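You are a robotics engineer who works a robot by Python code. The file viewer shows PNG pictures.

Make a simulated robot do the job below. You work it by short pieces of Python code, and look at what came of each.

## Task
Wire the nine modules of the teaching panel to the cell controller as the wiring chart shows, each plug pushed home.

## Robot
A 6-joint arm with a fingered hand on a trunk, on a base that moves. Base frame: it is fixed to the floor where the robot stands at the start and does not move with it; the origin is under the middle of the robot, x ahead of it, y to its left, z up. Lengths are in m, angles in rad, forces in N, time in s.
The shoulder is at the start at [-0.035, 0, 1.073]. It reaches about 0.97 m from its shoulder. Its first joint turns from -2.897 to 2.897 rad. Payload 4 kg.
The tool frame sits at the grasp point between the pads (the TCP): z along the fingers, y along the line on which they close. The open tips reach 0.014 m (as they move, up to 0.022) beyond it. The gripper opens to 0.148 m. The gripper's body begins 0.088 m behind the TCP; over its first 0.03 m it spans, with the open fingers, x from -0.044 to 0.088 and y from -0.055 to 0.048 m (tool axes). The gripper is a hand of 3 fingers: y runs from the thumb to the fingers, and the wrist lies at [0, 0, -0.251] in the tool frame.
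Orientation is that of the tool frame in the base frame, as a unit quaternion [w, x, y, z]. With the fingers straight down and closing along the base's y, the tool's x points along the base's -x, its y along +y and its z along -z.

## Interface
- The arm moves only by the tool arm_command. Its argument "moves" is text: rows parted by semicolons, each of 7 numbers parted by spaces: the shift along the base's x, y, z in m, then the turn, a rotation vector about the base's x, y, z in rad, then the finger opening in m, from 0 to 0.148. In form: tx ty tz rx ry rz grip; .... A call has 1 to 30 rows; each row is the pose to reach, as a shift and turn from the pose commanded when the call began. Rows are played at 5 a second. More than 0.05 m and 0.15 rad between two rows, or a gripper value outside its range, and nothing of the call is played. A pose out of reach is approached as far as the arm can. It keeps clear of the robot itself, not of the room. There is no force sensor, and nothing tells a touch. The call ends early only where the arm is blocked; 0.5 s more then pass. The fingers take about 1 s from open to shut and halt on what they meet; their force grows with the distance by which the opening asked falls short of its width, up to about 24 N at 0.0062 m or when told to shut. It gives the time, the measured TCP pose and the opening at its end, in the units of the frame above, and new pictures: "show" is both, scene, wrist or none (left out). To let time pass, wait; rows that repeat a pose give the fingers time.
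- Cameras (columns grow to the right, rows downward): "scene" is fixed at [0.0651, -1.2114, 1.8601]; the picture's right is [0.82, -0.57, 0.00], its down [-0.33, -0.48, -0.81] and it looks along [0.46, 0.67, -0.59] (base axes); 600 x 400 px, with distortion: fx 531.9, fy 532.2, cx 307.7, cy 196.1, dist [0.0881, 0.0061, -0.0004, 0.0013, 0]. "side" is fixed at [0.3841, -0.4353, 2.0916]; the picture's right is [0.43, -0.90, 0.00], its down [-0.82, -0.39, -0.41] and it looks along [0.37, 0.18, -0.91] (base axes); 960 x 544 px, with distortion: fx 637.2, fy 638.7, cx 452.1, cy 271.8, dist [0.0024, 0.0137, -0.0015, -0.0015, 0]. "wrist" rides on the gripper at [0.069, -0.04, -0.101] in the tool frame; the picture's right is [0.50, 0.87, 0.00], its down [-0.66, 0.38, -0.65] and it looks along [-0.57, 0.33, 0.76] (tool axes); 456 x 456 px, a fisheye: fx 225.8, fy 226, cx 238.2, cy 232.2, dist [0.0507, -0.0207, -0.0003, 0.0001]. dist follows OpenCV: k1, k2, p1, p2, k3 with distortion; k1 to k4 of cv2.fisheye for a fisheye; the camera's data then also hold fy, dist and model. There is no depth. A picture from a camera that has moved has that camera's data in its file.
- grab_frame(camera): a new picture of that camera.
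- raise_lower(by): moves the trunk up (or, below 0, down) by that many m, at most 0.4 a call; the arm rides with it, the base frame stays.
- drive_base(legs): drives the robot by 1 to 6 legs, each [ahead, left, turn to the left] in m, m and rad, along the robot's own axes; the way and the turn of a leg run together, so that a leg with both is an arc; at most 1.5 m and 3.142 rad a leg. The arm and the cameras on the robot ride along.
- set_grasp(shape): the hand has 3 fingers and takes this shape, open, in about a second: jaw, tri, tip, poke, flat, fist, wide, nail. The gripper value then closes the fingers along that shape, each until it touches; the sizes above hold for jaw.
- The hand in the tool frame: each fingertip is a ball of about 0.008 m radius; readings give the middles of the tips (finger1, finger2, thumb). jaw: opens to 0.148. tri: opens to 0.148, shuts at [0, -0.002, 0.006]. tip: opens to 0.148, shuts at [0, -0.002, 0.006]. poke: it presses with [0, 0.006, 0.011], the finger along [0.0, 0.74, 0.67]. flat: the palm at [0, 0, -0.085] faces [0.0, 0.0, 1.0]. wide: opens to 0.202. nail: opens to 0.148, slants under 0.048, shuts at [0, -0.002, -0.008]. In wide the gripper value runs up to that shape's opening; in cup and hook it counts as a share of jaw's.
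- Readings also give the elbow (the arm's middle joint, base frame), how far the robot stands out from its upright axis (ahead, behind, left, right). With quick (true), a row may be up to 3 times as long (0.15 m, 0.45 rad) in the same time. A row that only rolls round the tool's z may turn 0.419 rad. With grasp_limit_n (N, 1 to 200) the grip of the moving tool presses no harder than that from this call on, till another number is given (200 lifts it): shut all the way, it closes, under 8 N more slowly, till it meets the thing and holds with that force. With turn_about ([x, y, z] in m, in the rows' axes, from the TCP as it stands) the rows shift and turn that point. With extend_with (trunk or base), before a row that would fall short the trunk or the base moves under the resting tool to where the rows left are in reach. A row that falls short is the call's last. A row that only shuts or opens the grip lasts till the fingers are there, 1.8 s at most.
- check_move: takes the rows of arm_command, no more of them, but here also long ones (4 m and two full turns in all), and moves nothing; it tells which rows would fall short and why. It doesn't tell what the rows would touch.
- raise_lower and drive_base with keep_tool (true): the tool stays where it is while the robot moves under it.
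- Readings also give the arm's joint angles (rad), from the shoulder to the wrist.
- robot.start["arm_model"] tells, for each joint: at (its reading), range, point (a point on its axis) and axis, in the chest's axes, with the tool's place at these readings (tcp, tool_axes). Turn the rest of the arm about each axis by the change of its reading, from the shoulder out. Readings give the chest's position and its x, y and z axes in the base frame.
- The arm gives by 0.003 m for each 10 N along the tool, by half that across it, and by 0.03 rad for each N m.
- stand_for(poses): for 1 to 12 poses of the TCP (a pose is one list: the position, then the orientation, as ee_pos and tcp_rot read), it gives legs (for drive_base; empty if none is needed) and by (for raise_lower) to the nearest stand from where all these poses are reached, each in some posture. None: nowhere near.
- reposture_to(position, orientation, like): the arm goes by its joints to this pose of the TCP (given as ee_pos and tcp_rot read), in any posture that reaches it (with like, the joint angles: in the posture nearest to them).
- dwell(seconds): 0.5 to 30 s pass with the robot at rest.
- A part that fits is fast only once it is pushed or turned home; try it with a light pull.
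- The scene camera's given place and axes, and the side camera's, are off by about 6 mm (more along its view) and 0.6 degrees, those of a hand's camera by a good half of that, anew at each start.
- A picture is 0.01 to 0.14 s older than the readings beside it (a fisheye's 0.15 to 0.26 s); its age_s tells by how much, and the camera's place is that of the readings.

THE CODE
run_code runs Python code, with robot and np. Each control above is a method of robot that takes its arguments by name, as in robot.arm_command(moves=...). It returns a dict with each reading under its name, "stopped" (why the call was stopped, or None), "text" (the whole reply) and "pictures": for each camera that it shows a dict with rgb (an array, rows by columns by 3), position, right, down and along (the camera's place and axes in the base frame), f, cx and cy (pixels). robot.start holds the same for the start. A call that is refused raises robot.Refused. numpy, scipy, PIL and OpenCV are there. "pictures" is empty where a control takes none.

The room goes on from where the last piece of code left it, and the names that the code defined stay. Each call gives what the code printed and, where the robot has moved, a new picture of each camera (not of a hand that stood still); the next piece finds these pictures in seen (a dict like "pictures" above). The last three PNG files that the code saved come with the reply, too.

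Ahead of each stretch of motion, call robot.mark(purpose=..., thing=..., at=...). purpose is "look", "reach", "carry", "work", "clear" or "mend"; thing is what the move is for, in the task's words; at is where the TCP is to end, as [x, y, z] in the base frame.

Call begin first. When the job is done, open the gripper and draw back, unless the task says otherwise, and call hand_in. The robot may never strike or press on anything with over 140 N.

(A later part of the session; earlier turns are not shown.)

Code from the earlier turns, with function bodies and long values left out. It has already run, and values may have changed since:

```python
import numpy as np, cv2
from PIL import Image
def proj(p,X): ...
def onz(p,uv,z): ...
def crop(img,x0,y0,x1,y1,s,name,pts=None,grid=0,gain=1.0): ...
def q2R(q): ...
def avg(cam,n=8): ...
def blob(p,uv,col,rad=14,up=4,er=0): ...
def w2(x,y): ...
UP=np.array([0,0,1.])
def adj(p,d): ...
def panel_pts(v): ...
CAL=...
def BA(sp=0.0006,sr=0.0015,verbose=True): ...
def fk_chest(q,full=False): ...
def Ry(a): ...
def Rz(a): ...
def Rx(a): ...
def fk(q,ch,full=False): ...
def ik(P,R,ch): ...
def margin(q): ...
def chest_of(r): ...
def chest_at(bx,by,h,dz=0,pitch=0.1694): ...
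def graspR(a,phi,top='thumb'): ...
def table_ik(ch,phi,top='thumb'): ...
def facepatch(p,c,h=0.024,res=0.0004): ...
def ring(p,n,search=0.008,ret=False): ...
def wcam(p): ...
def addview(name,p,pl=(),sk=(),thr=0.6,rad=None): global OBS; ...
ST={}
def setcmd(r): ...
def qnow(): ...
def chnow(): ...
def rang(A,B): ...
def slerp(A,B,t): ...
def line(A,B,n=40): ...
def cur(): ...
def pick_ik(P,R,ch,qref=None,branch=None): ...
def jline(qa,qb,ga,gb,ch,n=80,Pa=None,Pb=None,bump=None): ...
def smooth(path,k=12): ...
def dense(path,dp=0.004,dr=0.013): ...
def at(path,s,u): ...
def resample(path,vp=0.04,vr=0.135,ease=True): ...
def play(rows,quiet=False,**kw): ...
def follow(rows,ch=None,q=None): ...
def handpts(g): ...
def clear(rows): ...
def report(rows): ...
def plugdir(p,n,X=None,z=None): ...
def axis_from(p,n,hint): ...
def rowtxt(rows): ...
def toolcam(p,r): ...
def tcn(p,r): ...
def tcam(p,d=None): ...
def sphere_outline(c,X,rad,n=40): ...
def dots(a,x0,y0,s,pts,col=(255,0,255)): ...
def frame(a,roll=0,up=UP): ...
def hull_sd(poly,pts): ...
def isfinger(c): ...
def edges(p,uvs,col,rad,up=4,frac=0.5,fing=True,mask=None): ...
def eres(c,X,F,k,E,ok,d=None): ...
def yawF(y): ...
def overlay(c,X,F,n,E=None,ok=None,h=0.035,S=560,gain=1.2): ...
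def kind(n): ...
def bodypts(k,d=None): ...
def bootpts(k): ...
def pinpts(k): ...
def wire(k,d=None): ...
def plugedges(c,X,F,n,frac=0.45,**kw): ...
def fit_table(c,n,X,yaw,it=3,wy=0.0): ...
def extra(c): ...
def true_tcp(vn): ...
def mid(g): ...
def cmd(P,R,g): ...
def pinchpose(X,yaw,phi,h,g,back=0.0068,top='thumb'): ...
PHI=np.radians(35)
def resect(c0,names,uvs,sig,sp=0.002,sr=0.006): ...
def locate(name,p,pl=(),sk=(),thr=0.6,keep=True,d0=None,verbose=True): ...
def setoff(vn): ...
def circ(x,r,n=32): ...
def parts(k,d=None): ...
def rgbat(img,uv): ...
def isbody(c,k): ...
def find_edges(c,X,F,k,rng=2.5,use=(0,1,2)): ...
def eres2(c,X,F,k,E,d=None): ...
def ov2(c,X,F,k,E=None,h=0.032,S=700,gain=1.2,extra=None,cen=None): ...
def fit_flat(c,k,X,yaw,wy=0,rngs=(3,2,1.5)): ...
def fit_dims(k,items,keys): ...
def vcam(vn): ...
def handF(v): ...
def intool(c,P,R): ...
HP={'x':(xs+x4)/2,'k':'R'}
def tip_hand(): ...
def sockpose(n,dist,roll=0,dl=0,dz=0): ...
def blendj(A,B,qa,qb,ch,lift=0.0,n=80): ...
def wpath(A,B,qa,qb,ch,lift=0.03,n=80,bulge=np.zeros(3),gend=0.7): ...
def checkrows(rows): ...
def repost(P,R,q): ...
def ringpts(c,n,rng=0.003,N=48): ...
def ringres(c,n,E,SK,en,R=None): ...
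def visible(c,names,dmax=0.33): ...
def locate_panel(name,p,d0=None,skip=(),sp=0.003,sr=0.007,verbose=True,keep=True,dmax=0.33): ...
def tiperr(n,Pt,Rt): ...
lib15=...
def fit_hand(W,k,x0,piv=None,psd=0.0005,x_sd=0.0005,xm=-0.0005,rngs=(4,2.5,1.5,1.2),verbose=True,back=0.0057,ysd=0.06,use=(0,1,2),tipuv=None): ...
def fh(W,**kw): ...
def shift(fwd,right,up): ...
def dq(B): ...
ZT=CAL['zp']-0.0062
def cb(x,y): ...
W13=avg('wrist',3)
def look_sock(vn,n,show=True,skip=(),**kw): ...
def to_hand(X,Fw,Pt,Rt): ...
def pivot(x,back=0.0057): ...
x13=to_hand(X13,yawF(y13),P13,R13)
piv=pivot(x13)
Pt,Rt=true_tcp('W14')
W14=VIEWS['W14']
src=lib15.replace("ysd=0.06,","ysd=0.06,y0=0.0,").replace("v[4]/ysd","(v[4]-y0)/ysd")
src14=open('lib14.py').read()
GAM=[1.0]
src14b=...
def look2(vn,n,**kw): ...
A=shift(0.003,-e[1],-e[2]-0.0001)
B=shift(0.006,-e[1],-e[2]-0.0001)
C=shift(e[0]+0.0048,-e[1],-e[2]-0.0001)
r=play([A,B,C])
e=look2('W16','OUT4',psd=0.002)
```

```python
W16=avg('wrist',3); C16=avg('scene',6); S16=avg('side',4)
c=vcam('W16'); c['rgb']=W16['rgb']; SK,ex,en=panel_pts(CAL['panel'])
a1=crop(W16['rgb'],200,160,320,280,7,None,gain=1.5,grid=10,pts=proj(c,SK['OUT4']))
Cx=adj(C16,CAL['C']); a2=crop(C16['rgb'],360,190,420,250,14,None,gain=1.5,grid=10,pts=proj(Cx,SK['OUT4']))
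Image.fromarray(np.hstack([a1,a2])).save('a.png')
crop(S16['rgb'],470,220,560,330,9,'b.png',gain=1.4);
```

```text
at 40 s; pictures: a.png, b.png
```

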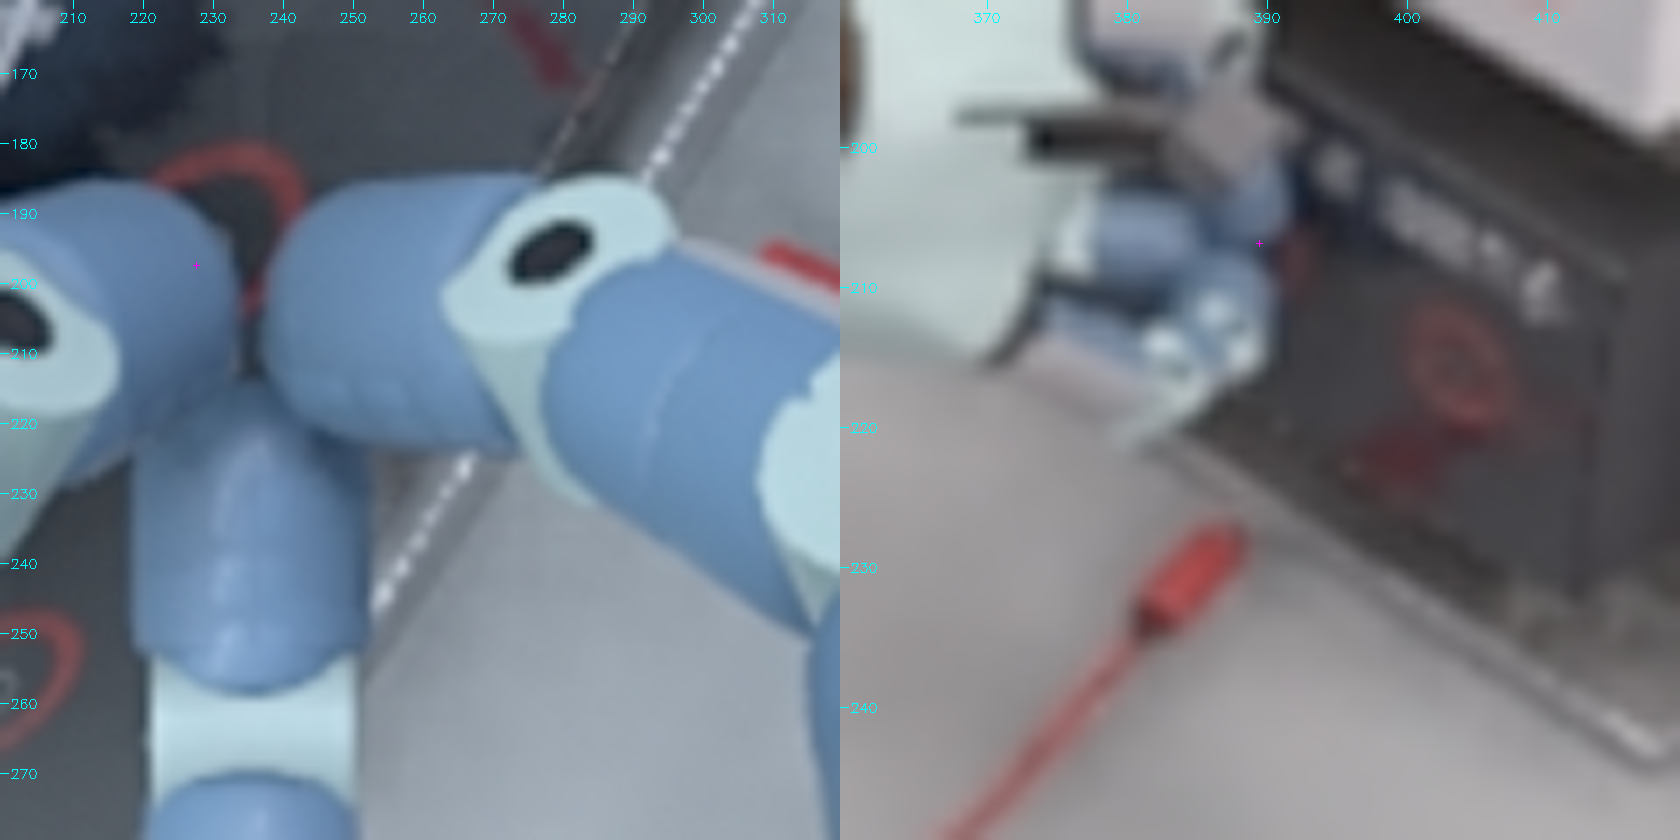

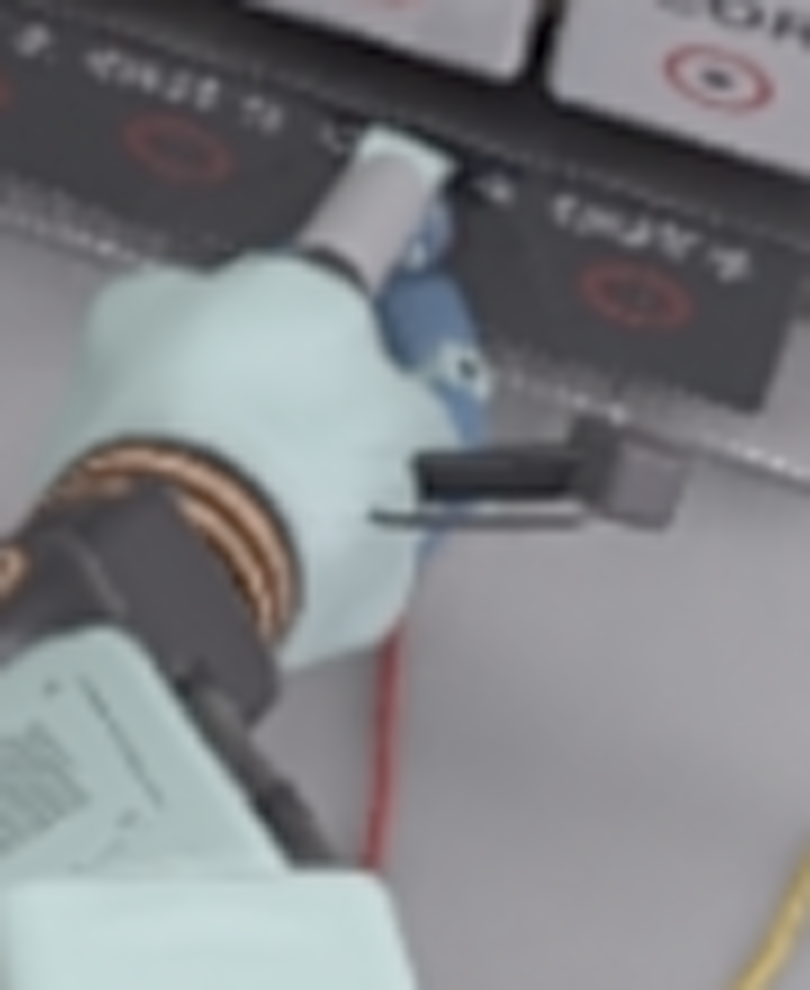

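```python
X,y2,E,e=fit_flat(Cx,'R',onz(Cx,[(384.5,231)],CAL['zp'])[0],np.radians(15),wy=1); print(X,np.degrees(y2),e,'from face',(SK['OUT4']-X)@en)
XP,YP=X,y2
yaw=min(y2,np.radians(15))
Rn=graspR([np.cos(yaw),np.sin(yaw),0],np.radians(38))
B=(np.array([0.895,X[1]-0.012,0.892]),Rn,0.05)
robot.mark(purpose='mend',thing='fallen red plug',at=list(map(float,B[0])))
rows=resample(line(cur(),B),vp=0.022,vr=0.08); rows=[(P,R,0.008+(0.09-0.008)*((i+1)/len(rows))**2) for i,(P,R,g) in enumerate(rows)]; report(rows)
r=play(rows,grasp_limit_n=200)
r=robot.set_grasp(shape='nail'); print(r['text']); ST['r']=r; ST['g']=r['finger_gap']
A=pinchpose(X,yaw,np.radians(38),0.036,0.026,back=0.032)
rows=resample(line(cur(),A),vp=0.008,vr=0.08); n=len(rows); rows=[(P,R,max(0.024,0.148-0.04*(i+1))) for i,(P,R,g) in enumerate(rows)]; report(rows)
r=play(rows); print(r['fingertips'])
W17=avg('wrist',3); crop(W17['rgb'],90,130,390,330,5,'a.png',gain=1.3,grid=20)
crop(avg('scene',5)['rgb'],345,185,415,255,12,'b.png',gain=1.3);
```

```text
[ 0.9478 -0.3172  0.8271] 18.71272561416047 0.09758029991303374 from face 0.030919730005805127
rows 6 clear table/panel/chart/wall [0.037 0.004 0.128 0.896]
 margin 0.06 max dq [0.03 0.03 0.   0.07 0.19 0.02 0.12] end q [-0.37  0.49  0.    2.08  0.24 -0.51  2.95]
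t 41.8 pos [0.8953, -0.3284, 0.8938] err mm [0.3 0.8 1.8] mrad [ 4.4  0.6 -2.5] gap 0.0885 q [-0.372, 0.483, 0.0, 2.087, 0.239, -0.511, 2.95] chest z 1.0772
time: 42.7
ee_pos: [0.8955, -0.3281, 0.8938]
tcp_rot: [-0.349, 0.712, -0.549, 0.266]
finger_gap: 0.1428
shape: nail
fingertips: [[0.0712, 0.0417, 0.0059], [-0.0715, 0.0409, 0.0058], [-0.0003, -0.0816, 0.0058]]
joint angles: [-0.372, 0.483, 0.0, 2.086, 0.241, -0.51, 2.948]
elbow: [0.5473, -0.4588, 1.3487]
trunk travel left (down, up): [-0.225, 0.092]
robot x, y, heading: [0.3369, -0.5321, -0.009]
stands out: [0.62, 0.302, 0.356, 0.26]
chest position: [0.274, -0.5327, 1.0772]
chest axes: [[0.9857, -0.0061, -0.1686], [0.0062, 1.0, 0.0], [0.1686, -0.001, 0.9857]]
rows 7 clear table/panel/chart/wall [0.024 0.029 0.126 0.941]
 margin 0.05 max dq [0.   0.02 0.   0.02 0.01 0.   0.  ] end q [-0.36  0.58  0.    1.99  0.22 -0.5   2.95]
t 44.6 pos [0.92, -0.3238, 0.8682] err mm [1.6 1.8 1.7] mrad [ 3.4 -1.2 -7.3] gap 0.0451 q [-0.361, 0.576, 0.0, 1.991, 0.234, -0.501, 2.944] chest z 1.0772
[[0.0197, 0.0119, -0.0081], [-0.0197, 0.0116, -0.0082], [0.0003, -0.0326, -0.0043]]
at 45 s; pictures: scene, wrist, side, a.png, b.png
```

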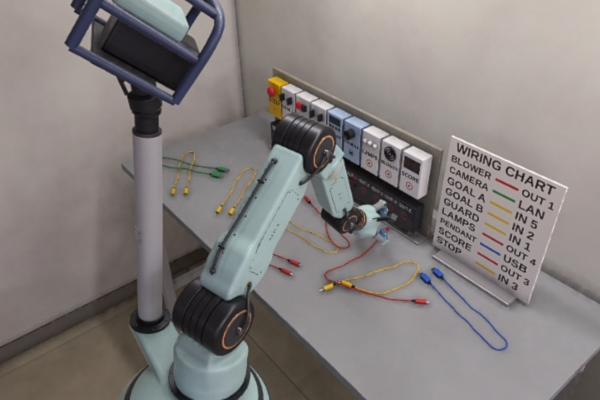

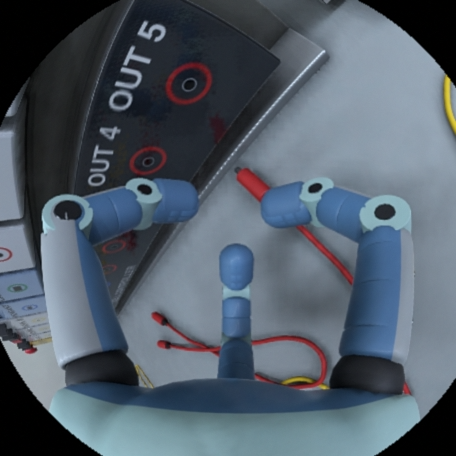

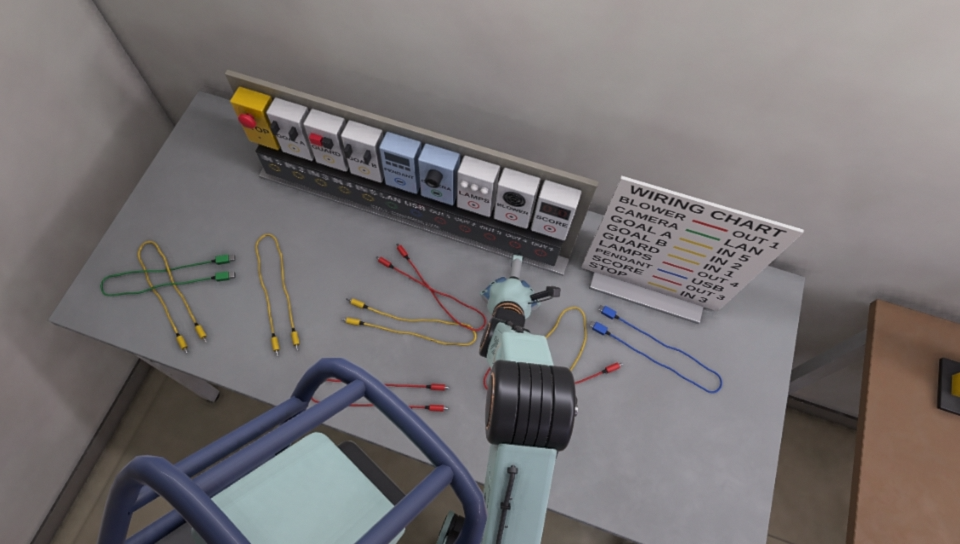

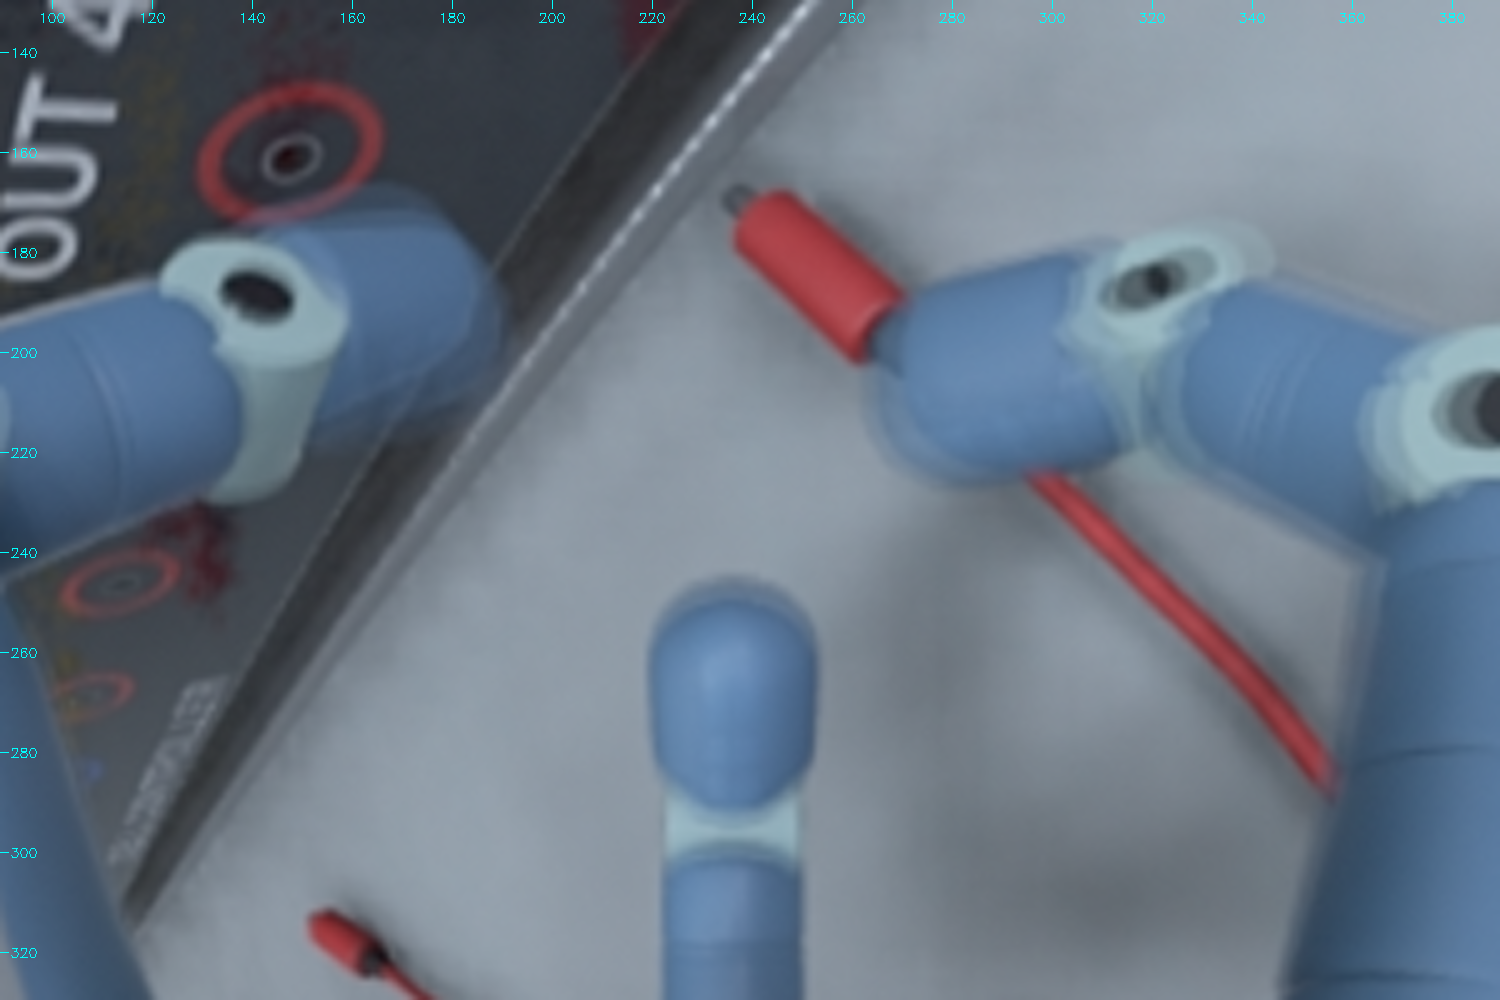

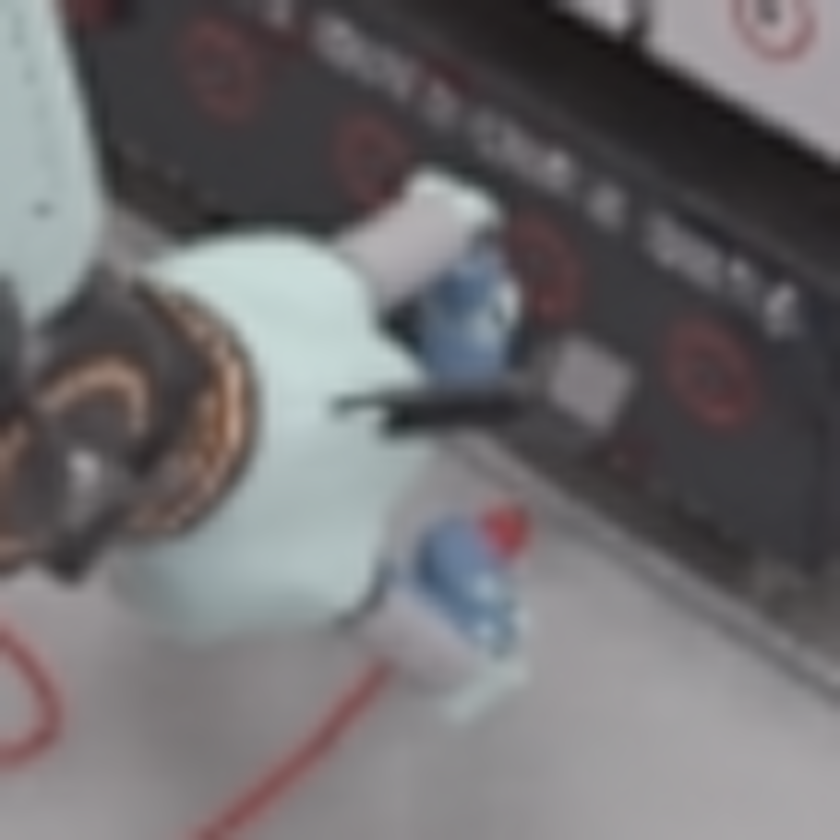

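```python
W17=avg('wrist',3); crop(W17['rgb'],60,130,420,330,4,'a.png',gain=1.3,grid=20)
c_=robot.check_move(moves='0 0 0 0 0 0 0.024'); print(c_['text'])
P_=np.array(ST['r']['ee_pos']); R_=q2R(ST['r']['tcp_rot'])
print([(R_.T@(np.array(f)-P_)).round(4) for f in c_['fingertips at the last pose, as now bent (base frame)']])
crop(avg('side',5)['rgb'],470,235,570,335,9,'b.png',gain=1.3);
```

```text
every row is in reach
fingertips at the last pose, as now bent (base frame): [[0.912, -0.344, 0.866], [0.903, -0.31, 0.865], [0.929, -0.321, 0.894]]
[array([ 0.0175,  0.0097, -0.0087]), array([-0.0177,  0.0105, -0.0082]), array([-0.0004, -0.0261, -0.0086])]
at 45 s; pictures: scene, wrist, side, a.png, b.png
```

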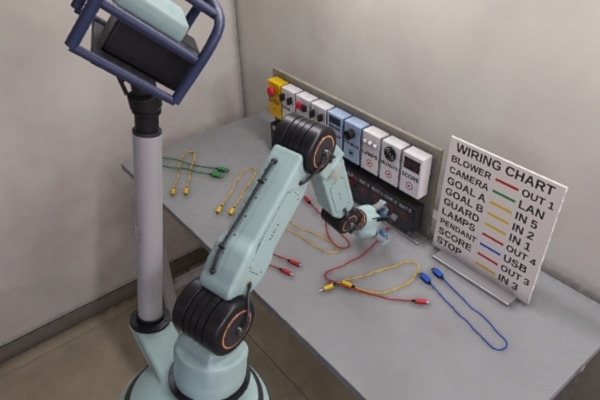

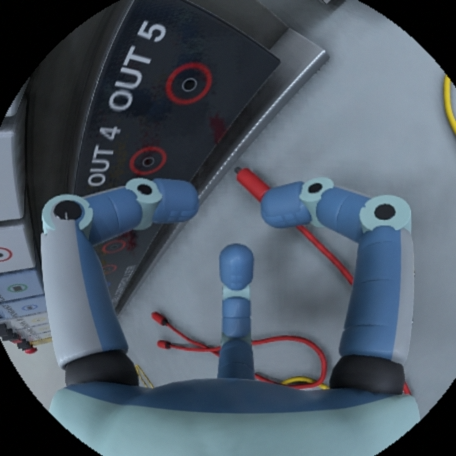

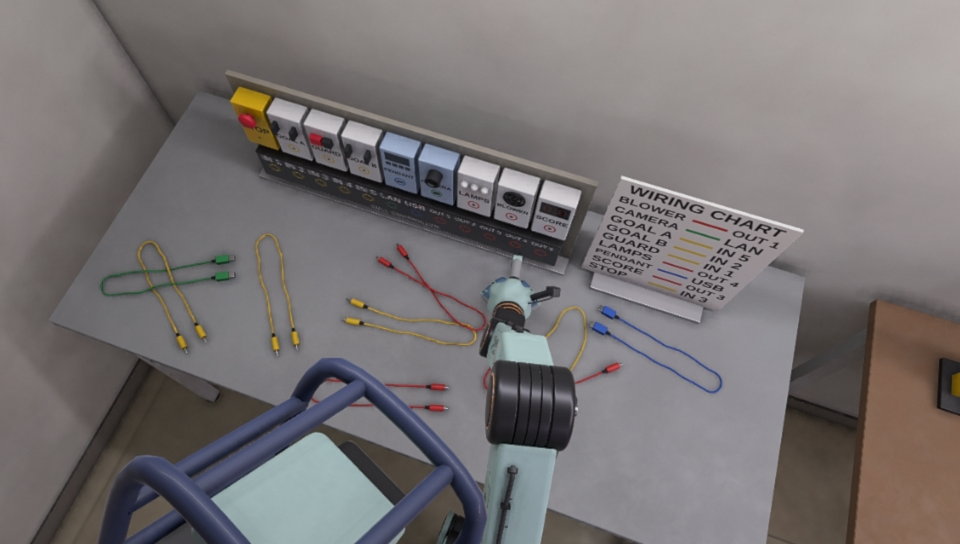

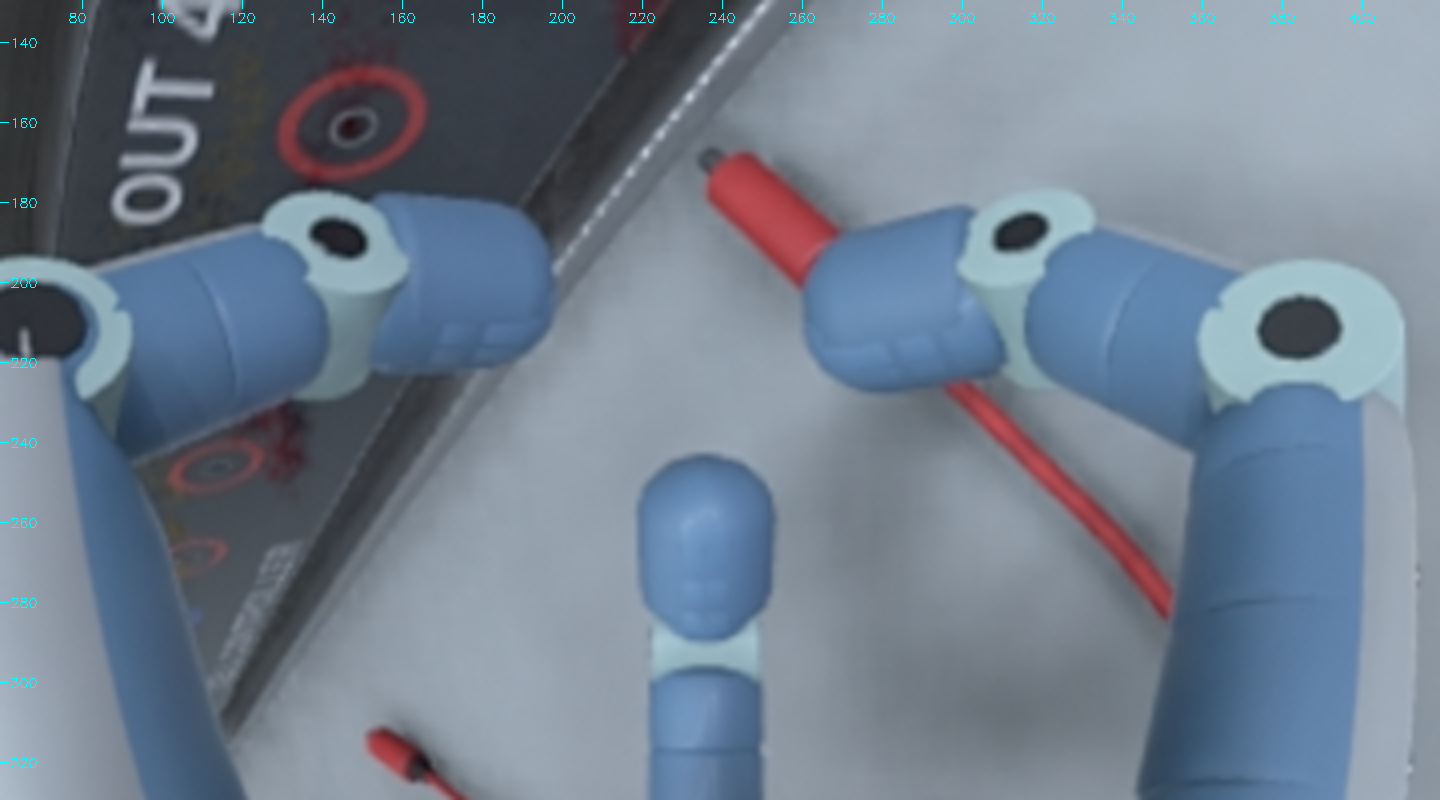

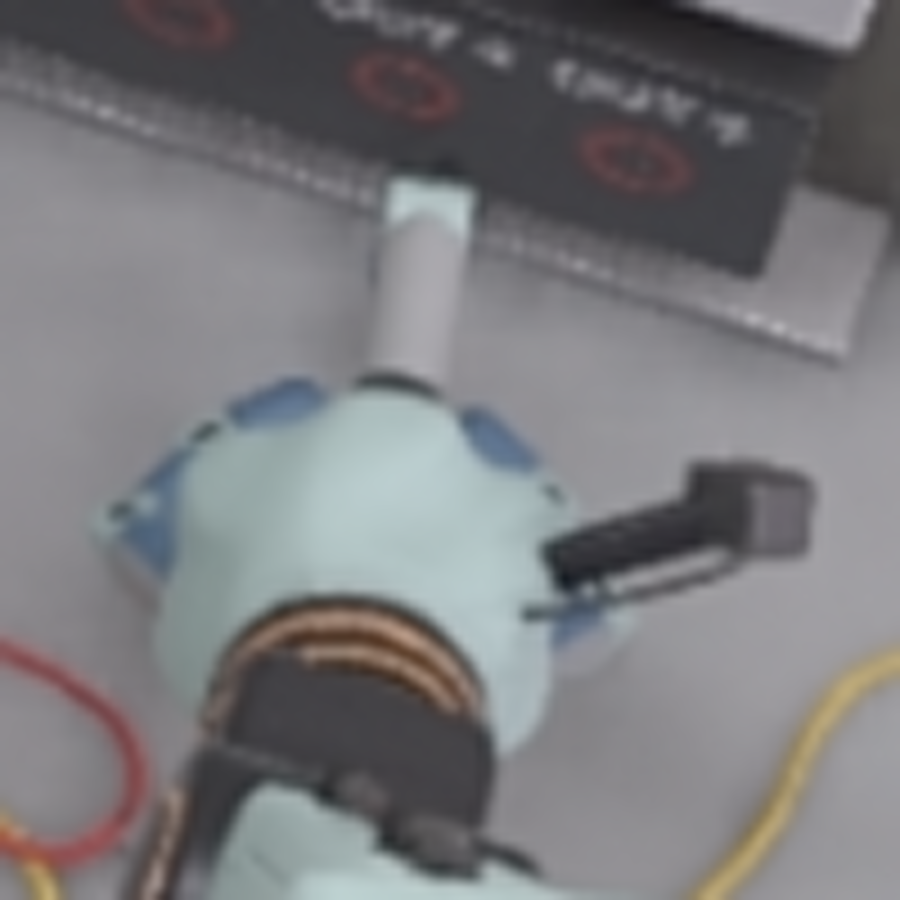

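```python
c,Es=locate_panel('W17',W17,verbose=False); Pt,Rt=setoff('W17')
X,y2,E,e=fit_flat(c,'R',XP,YP,rngs=(5,3,2,1.5)); print(X,np.degrees(y2),e,len(E)); XP,YP=X,y2
B=(ST['P']-en*0.024+UP*0.016,ST['R'],0.06)
r=play(resample(line(cur(),B),vp=0.016))
r=robot.set_grasp(shape='tri'); ST['r']=r; ST['g']=r['finger_gap']; print(r['fingertips'])
yaw=np.radians(15.5); a26=np.array([np.cos(y2),np.sin(y2),0]); Xp=X-a26*0.0065
A0=pinchpose(Xp,yaw,PHI,0.034,0.030,back=0.028); A=pinchpose(Xp,yaw,PHI,0.016,0.028,back=0.004); B=pinchpose(Xp,yaw,PHI,0.0075,0.022,back=0)
r0=resample(line(cur(),A0),vp=0.006,ease=False); r0=[(P,R,max(0.03,0.148-0.04*(i+1))) for i,(P,R,g) in enumerate(r0)]
rows=r0+resample(smooth(dense(line(A0,A)+line(A,B)[1:],dp=0.001),10),vp=0.009,ease=False); report(rows)
r=play(rows); print(r['fingertips'])
W18=avg('wrist',2)
c,Es=locate_panel('W18',W18,verbose=False); Pt,Rt=setoff('W18')
print([ (Pt+Rt@np.array(f)-[0,0,ZT]).round(4) for f in r['fingertips']])
X,y2,E,e=fit_flat(c,'R',X,y2); print(X,np.degrees(y2),e,len(E)); xh=to_hand(X,yawF(y2),Pt,Rt); print(xh[:3]*1000,np.degrees(xh[3:]),pivot(xh)*1000)
Image.fromarray(ov2(c,X,yawF(y2),'R',E,S=800,gain=1.3,h=0.045)).save('a.png')
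```

```text
true-cmd mm [-0.   1.6  2.4] mrad [ 3.8 -0.1 -4.8]
[ 0.9481 -0.3173  0.8271] 20.856472035543884 0.12090382803899047 86
t 45.8 pos [0.8958, -0.3248, 0.884] err mm [1.3 3.2 1.5] mrad [ 3.4 -1.2 -7.3] gap 0.0553 q [-0.379, 0.511, 0.0, 2.075, 0.257, -0.52, 2.936] chest z 1.0772
[[0.0699, 0.0413, 0.007], [-0.07, 0.0402, 0.0061], [-0.0006, -0.0804, 0.006]]
rows 10 clear table/panel/chart/wall [-0.005  0.01   0.107  0.941]
 margin -0.00 max dq [0.01 0.02 0.   0.03 0.04 0.02 0.02] end q [-0.34  0.69  0.    1.92  0.14 -0.59  3.01]
t 49.3 pos [0.9442, -0.3187, 0.8395] err mm [1.6 2.4 2.2] mrad [ 1.2 -0.4 -3.2] gap 0.0265 q [-0.342, 0.693, 0.0, 1.911, 0.145, -0.588, 3.007] chest z 1.0772
[[0.0128, 0.0071, 0.003], [-0.0123, 0.0059, 0.0028], [0.0001, -0.0177, 0.0045]]
true-cmd mm [1.1 1.7 2.1] mrad [ 4.4 -0.8  3.3]
[array([ 0.9456, -0.3321,  0.011 ]), array([ 0.9392, -0.3078,  0.0121]), array([ 0.957 , -0.3156,  0.0304])]
[ 0.9486 -0.3177  0.8271] 20.184236788916742 0.13632630267468926 106
[-0.1681  7.0865 11.3518] [34.9484  4.2175 -0.0231] [ 0.251  10.3428  6.6924]
at 50 s; pictures: scene, wrist, side, a.png
```

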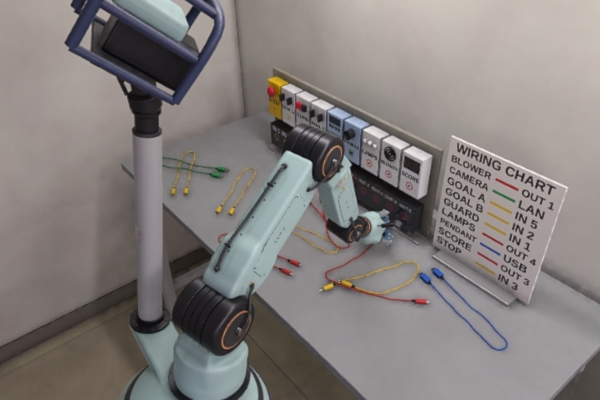

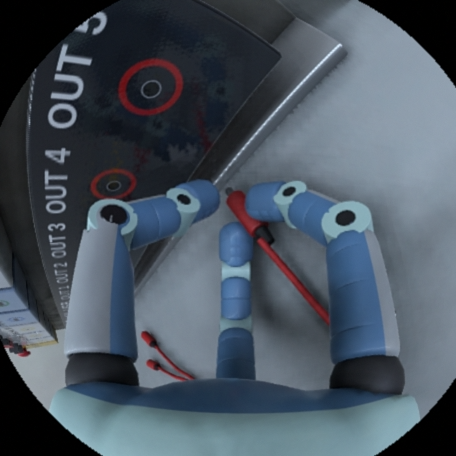

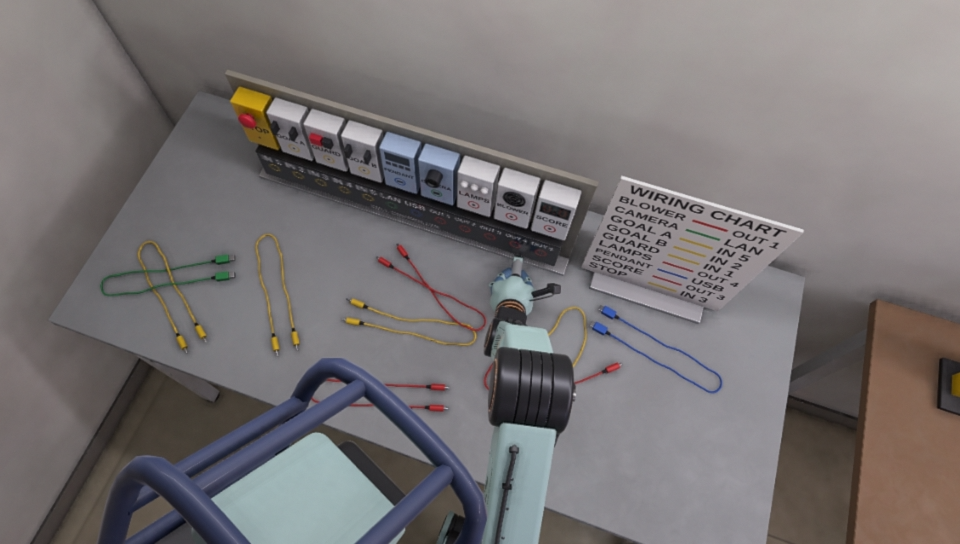

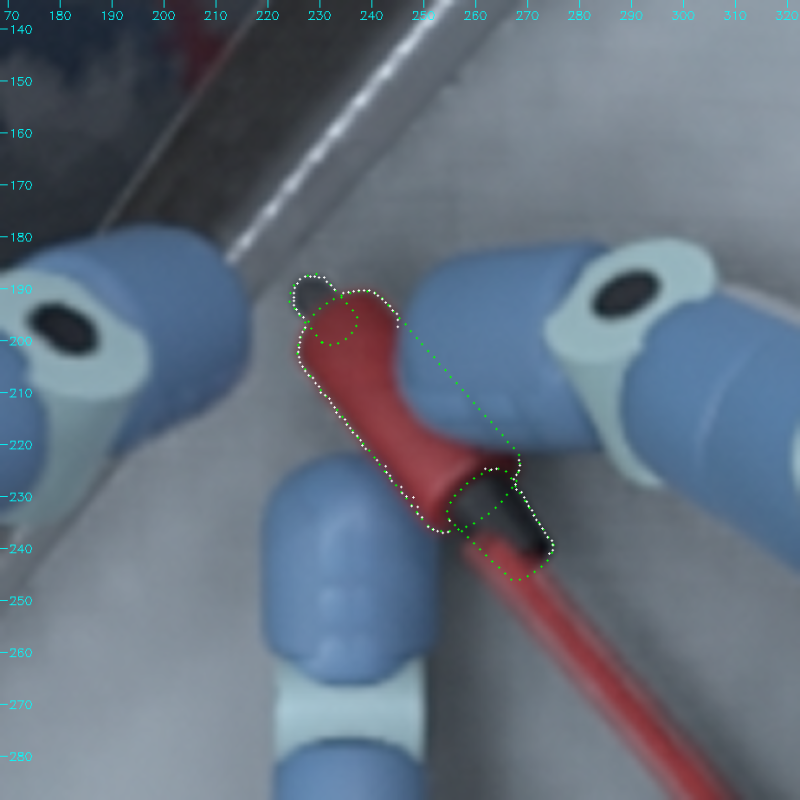

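```python
yaw=np.radians(13); PH2=np.radians(38); Xp=X-np.array([np.cos(y2),np.sin(y2),0])*0.007
def pp(h,g,gg=0.0185): 
    P,R,_=pinchpose(Xp,yaw,PH2,h,gg,back=0); return (P,R,g)
rows=[pp(0.012,0.030),pp(0.0165,0.030),pp(0.0165,0.0185)]; report(rows)
r=play(rows); print(r['fingertips'])
W19=avg('wrist',2)
c,Es=locate_panel('W19',W19,verbose=False); Pt,Rt=setoff('W19')
X,y2,E,e=fit_flat(c,'R',X,y2); print(X,np.degrees(y2),e,len(E)); Xp=X-np.array([np.cos(y2),np.sin(y2),0])*0.007
print([ (Pt+Rt@np.array(f)-[0,0,ZT]).round(4) for f in r['fingertips']])
rows=[pp(h,0.0185) for h in (0.012,0.008,0.005)]
r=play(rows); print(r['fingertips'])
W20=avg('wrist',2)
c,Es=locate_panel('W20',W20,verbose=False); Pt,Rt=setoff('W20')
print([ (Pt+Rt@np.array(f)-[0,0,ZT]).round(4) for f in r['fingertips']])
X,y2,E,e=fit_flat(c,'R',X,y2); print(X,np.degrees(y2),e,len(E)); xh=to_hand(X,yawF(y2),Pt,Rt); print(xh[:3]*1000,np.degrees(xh[3:]),pivot(xh)*1000)
Image.fromarray(np.hstack([crop(W19['rgb'],185,160,305,280,7,None,gain=1.3,grid=10),crop(W20['rgb'],185,160,305,280,7,None,gain=1.3,grid=10)])).save('a.png')
```

```text
rows 3 clear table/panel/chart/wall [-0.002  0.008  0.108  0.957]
 margin 0.09 max dq [0.02 0.02 0.   0.01 0.14 0.08 0.09] end q [-0.36  0.66  0.    1.9   0.29 -0.5   2.91]
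t 51.7 pos [0.9437, -0.3197, 0.849] err mm [2.1 2.1 3.2] mrad [ 0.2 -0.7 -1.8] gap 0.0169 q [-0.365, 0.66, 0.0, 1.895, 0.309, -0.499, 2.901] chest z 1.0772
[[0.014, 0.008, 0.0054], [-0.0125, 0.0086, 0.0058], [-0.0002, -0.016, 0.0062]]
true-cmd mm [1.  1.7 2.9] mrad [ 2.3 -1.4  2.9]
[ 0.9512 -0.3169  0.8271] 17.260537314178748 0.146326024699772 56
[array([ 0.9451, -0.3339,  0.0181]), array([ 0.9391, -0.3081,  0.0173]), array([ 0.9569, -0.3166,  0.0365])]
t 52.7 pos [0.945, -0.3189, 0.8367] err mm [0.9 1.6 3.1] mrad [-1.9 -1.3 -2.3] gap 0.0178 q [-0.365, 0.689, 0.0, 1.88, 0.3, -0.513, 2.909] chest z 1.0772
[[0.0148, 0.0072, 0.0055], [-0.0154, 0.0072, 0.0054], [-0.0007, -0.0168, 0.0059]]
true-cmd mm [1.2 1.8 5.3] mrad [ 0.6 -5.2  3.3]
[array([ 0.9485, -0.3331,  0.0089]), array([ 0.9416, -0.3037,  0.0089]), array([ 0.9597, -0.3146,  0.0276])]
[ 0.9511 -0.317   0.8271] 17.391624715604003 0.16771989916868646 123
[-0.3772  5.5183 12.008 ] [37.8226  4.3666  0.1391] [0.0568 9.0035 7.5186]
at 53 s; pictures: scene, wrist, side, a.png
```

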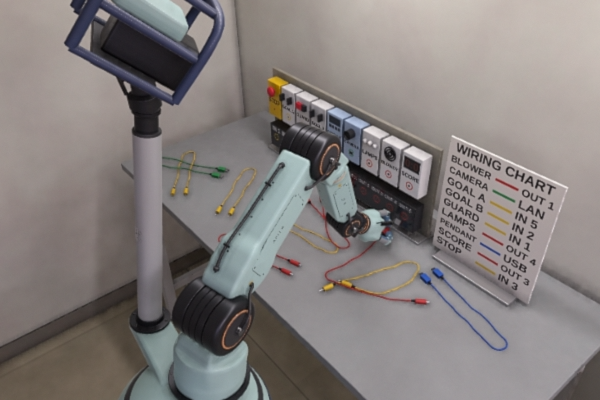

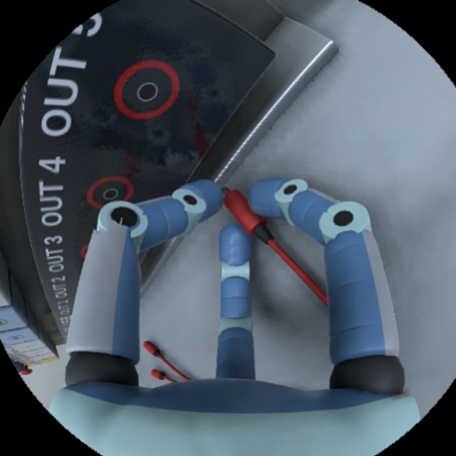

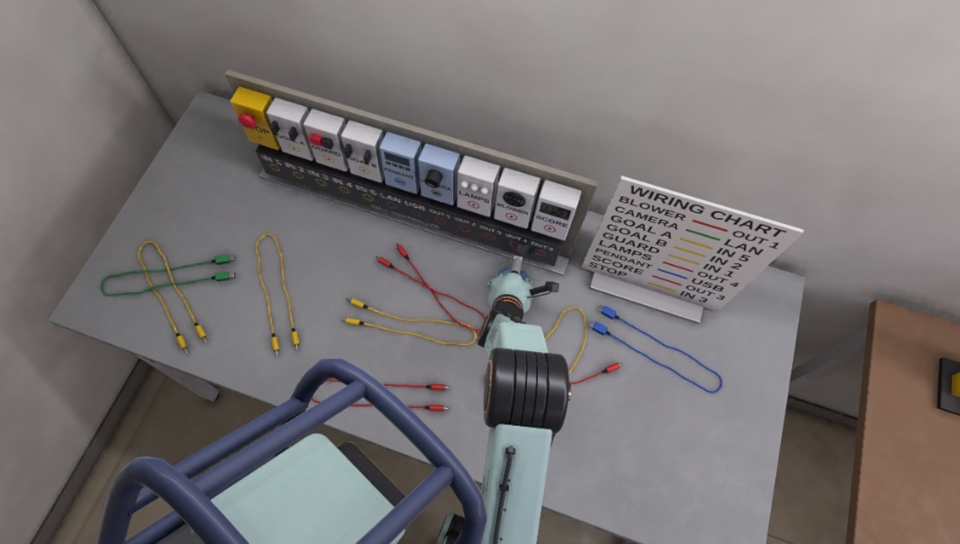

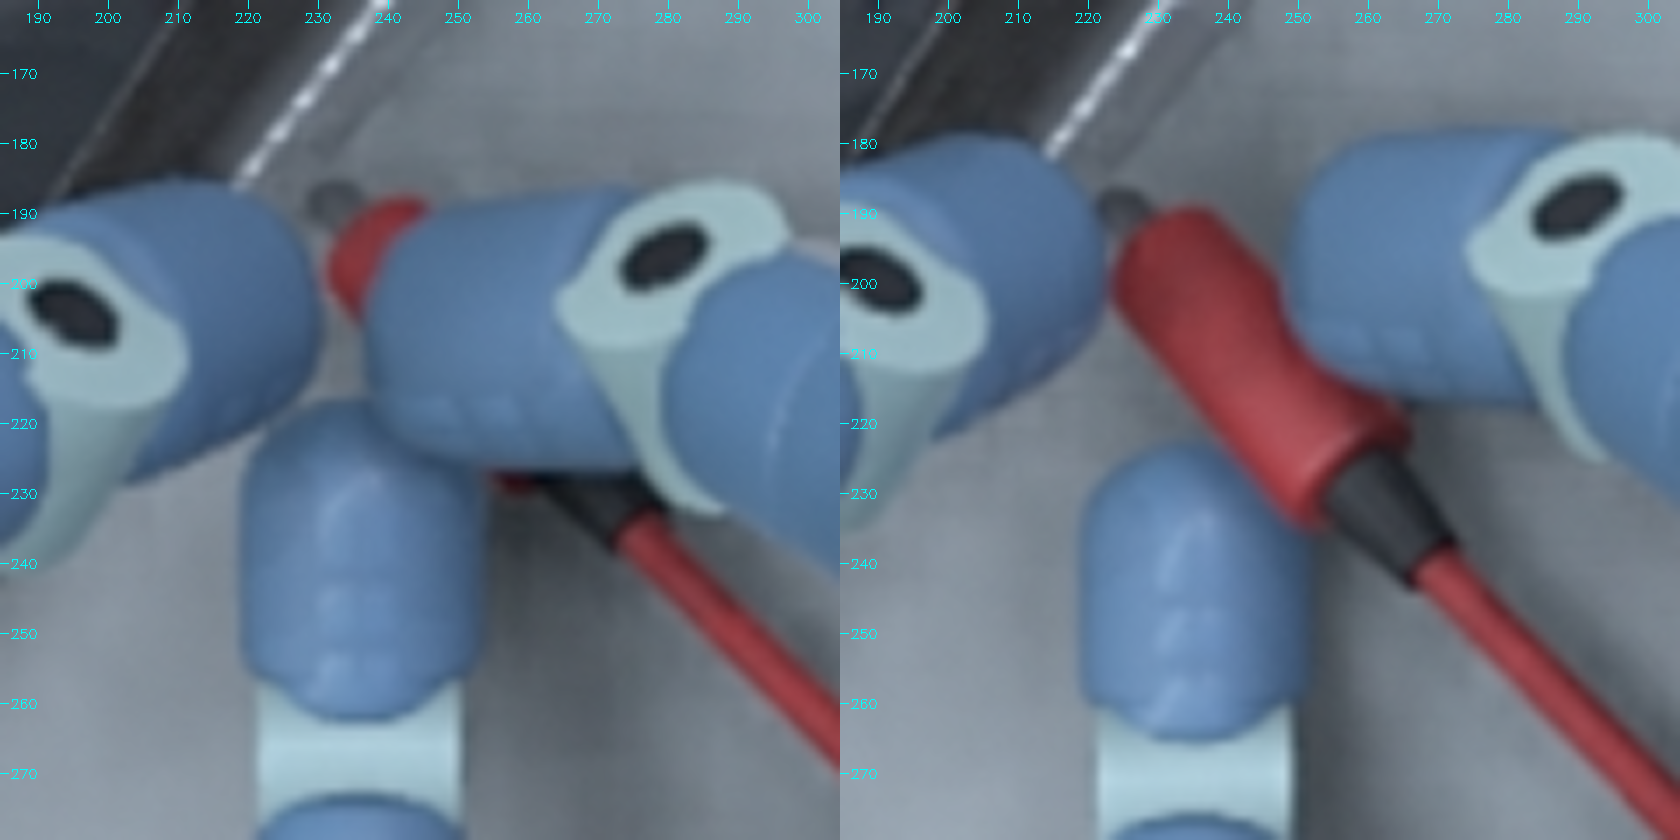

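```python
def tipsw(r,Pt,Rt): return [ (Pt+Rt@np.array(f)-[0,0,ZT]).round(4).tolist() for f in r['fingertips']]
r=play([(ST['P']-UP*0.004,ST['R'],0.0185)]); print(r['fingertips'])
W21=avg('wrist',2)
c,Es=locate_panel('W21',W21,verbose=False); Pt,Rt=setoff('W21'); print(tipsw(r,Pt,Rt))
X,y2,E,e=fit_flat(c,'R',X,y2); xh=to_hand(X,yawF(y2),Pt,Rt); print(X,xh[:3]*1000,np.degrees(xh[3:]),pivot(xh)*1000)
r=play([(ST['P'],ST['R'],0.012)],grasp_limit_n=13); print(r['fingertips'])
_=avg('wrist',1); W22=avg('wrist',2)
c,Es=locate_panel('W22',W22,verbose=False); Pt,Rt=setoff('W22'); print(tipsw(r,Pt,Rt))
HP['x']=xh; xx=fh(W22,ysd=0.03,y0=xh[4],x_sd=0.0006,xm=0.0,rngs=(6,4,2.5,1.5,1.2)); print('plug in world',Pt+Rt@xx[:3]-[0,0,ZT],Rt@handF(xx[3:])[:,0])
Image.fromarray(np.hstack([crop(W21['rgb'],185,160,305,280,7,None,gain=1.3,grid=10),ov2(tcam(W22),xx[:3],handF(xx[3:]),'R',HP['E'],S=840,gain=1.3,h=0.036)])).save('a.png')
```

```text
t 53.3 pos [0.9443, -0.3191, 0.8359] err mm [0.2 1.4 6.3] mrad [-2.1 -5.8 -4.2] gap 0.0178 q [-0.365, 0.693, 0.0, 1.88, 0.297, -0.522, 2.913] chest z 1.0773
[[0.0137, 0.0046, 0.0048], [-0.0158, 0.0047, 0.0044], [-0.0007, -0.0168, 0.0059]]
true-cmd mm [-0.2  1.4  6.6] mrad [-0.  -7.6  1.2]
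[[0.9479, -0.3322, 0.0087], [0.9409, -0.3035, 0.0088], [0.9582, -0.315, 0.0249]]
[ 0.951  -0.317   0.8271] [-0.4041  2.585  11.4439] [37.703   4.3159  0.2069] [0.0249 6.0611 6.9469]
t 54.1 pos [0.9442, -0.3175, 0.8324] err mm [0.1 3.  2.8] mrad [-2.6 -6.4 -2.8] gap 0.0155 q [-0.365, 0.698, 0.0, 1.878, 0.295, -0.522, 2.915] chest z 1.0773
[[0.011, 0.0021, 0.0036], [-0.0116, 0.0014, 0.0027], [0.0002, -0.0091, 0.0037]]
true-cmd mm [0.4 1.7 3.9] mrad [-0.4 -5.9  0.6]
[[0.9484, -0.3292, 0.0087], [0.9431, -0.3072, 0.0097], [0.9528, -0.3171, 0.0175]]
centre [-0.1  0.6  9.4] pitch/yaw/roll [36.8  3.2  0.2] sd [0.4 0.3 0.7 1.  0.7 0.1] pinch [0.2 4.  4.8] tip [ -1.4 -12.9  27.3] n [27, 10, 30] med 0.2
plug in world [ 0.9513 -0.3172  0.0064] [ 0.9606  0.2775 -0.0173]
at 54 s; pictures: scene, wrist, side, a.png
```

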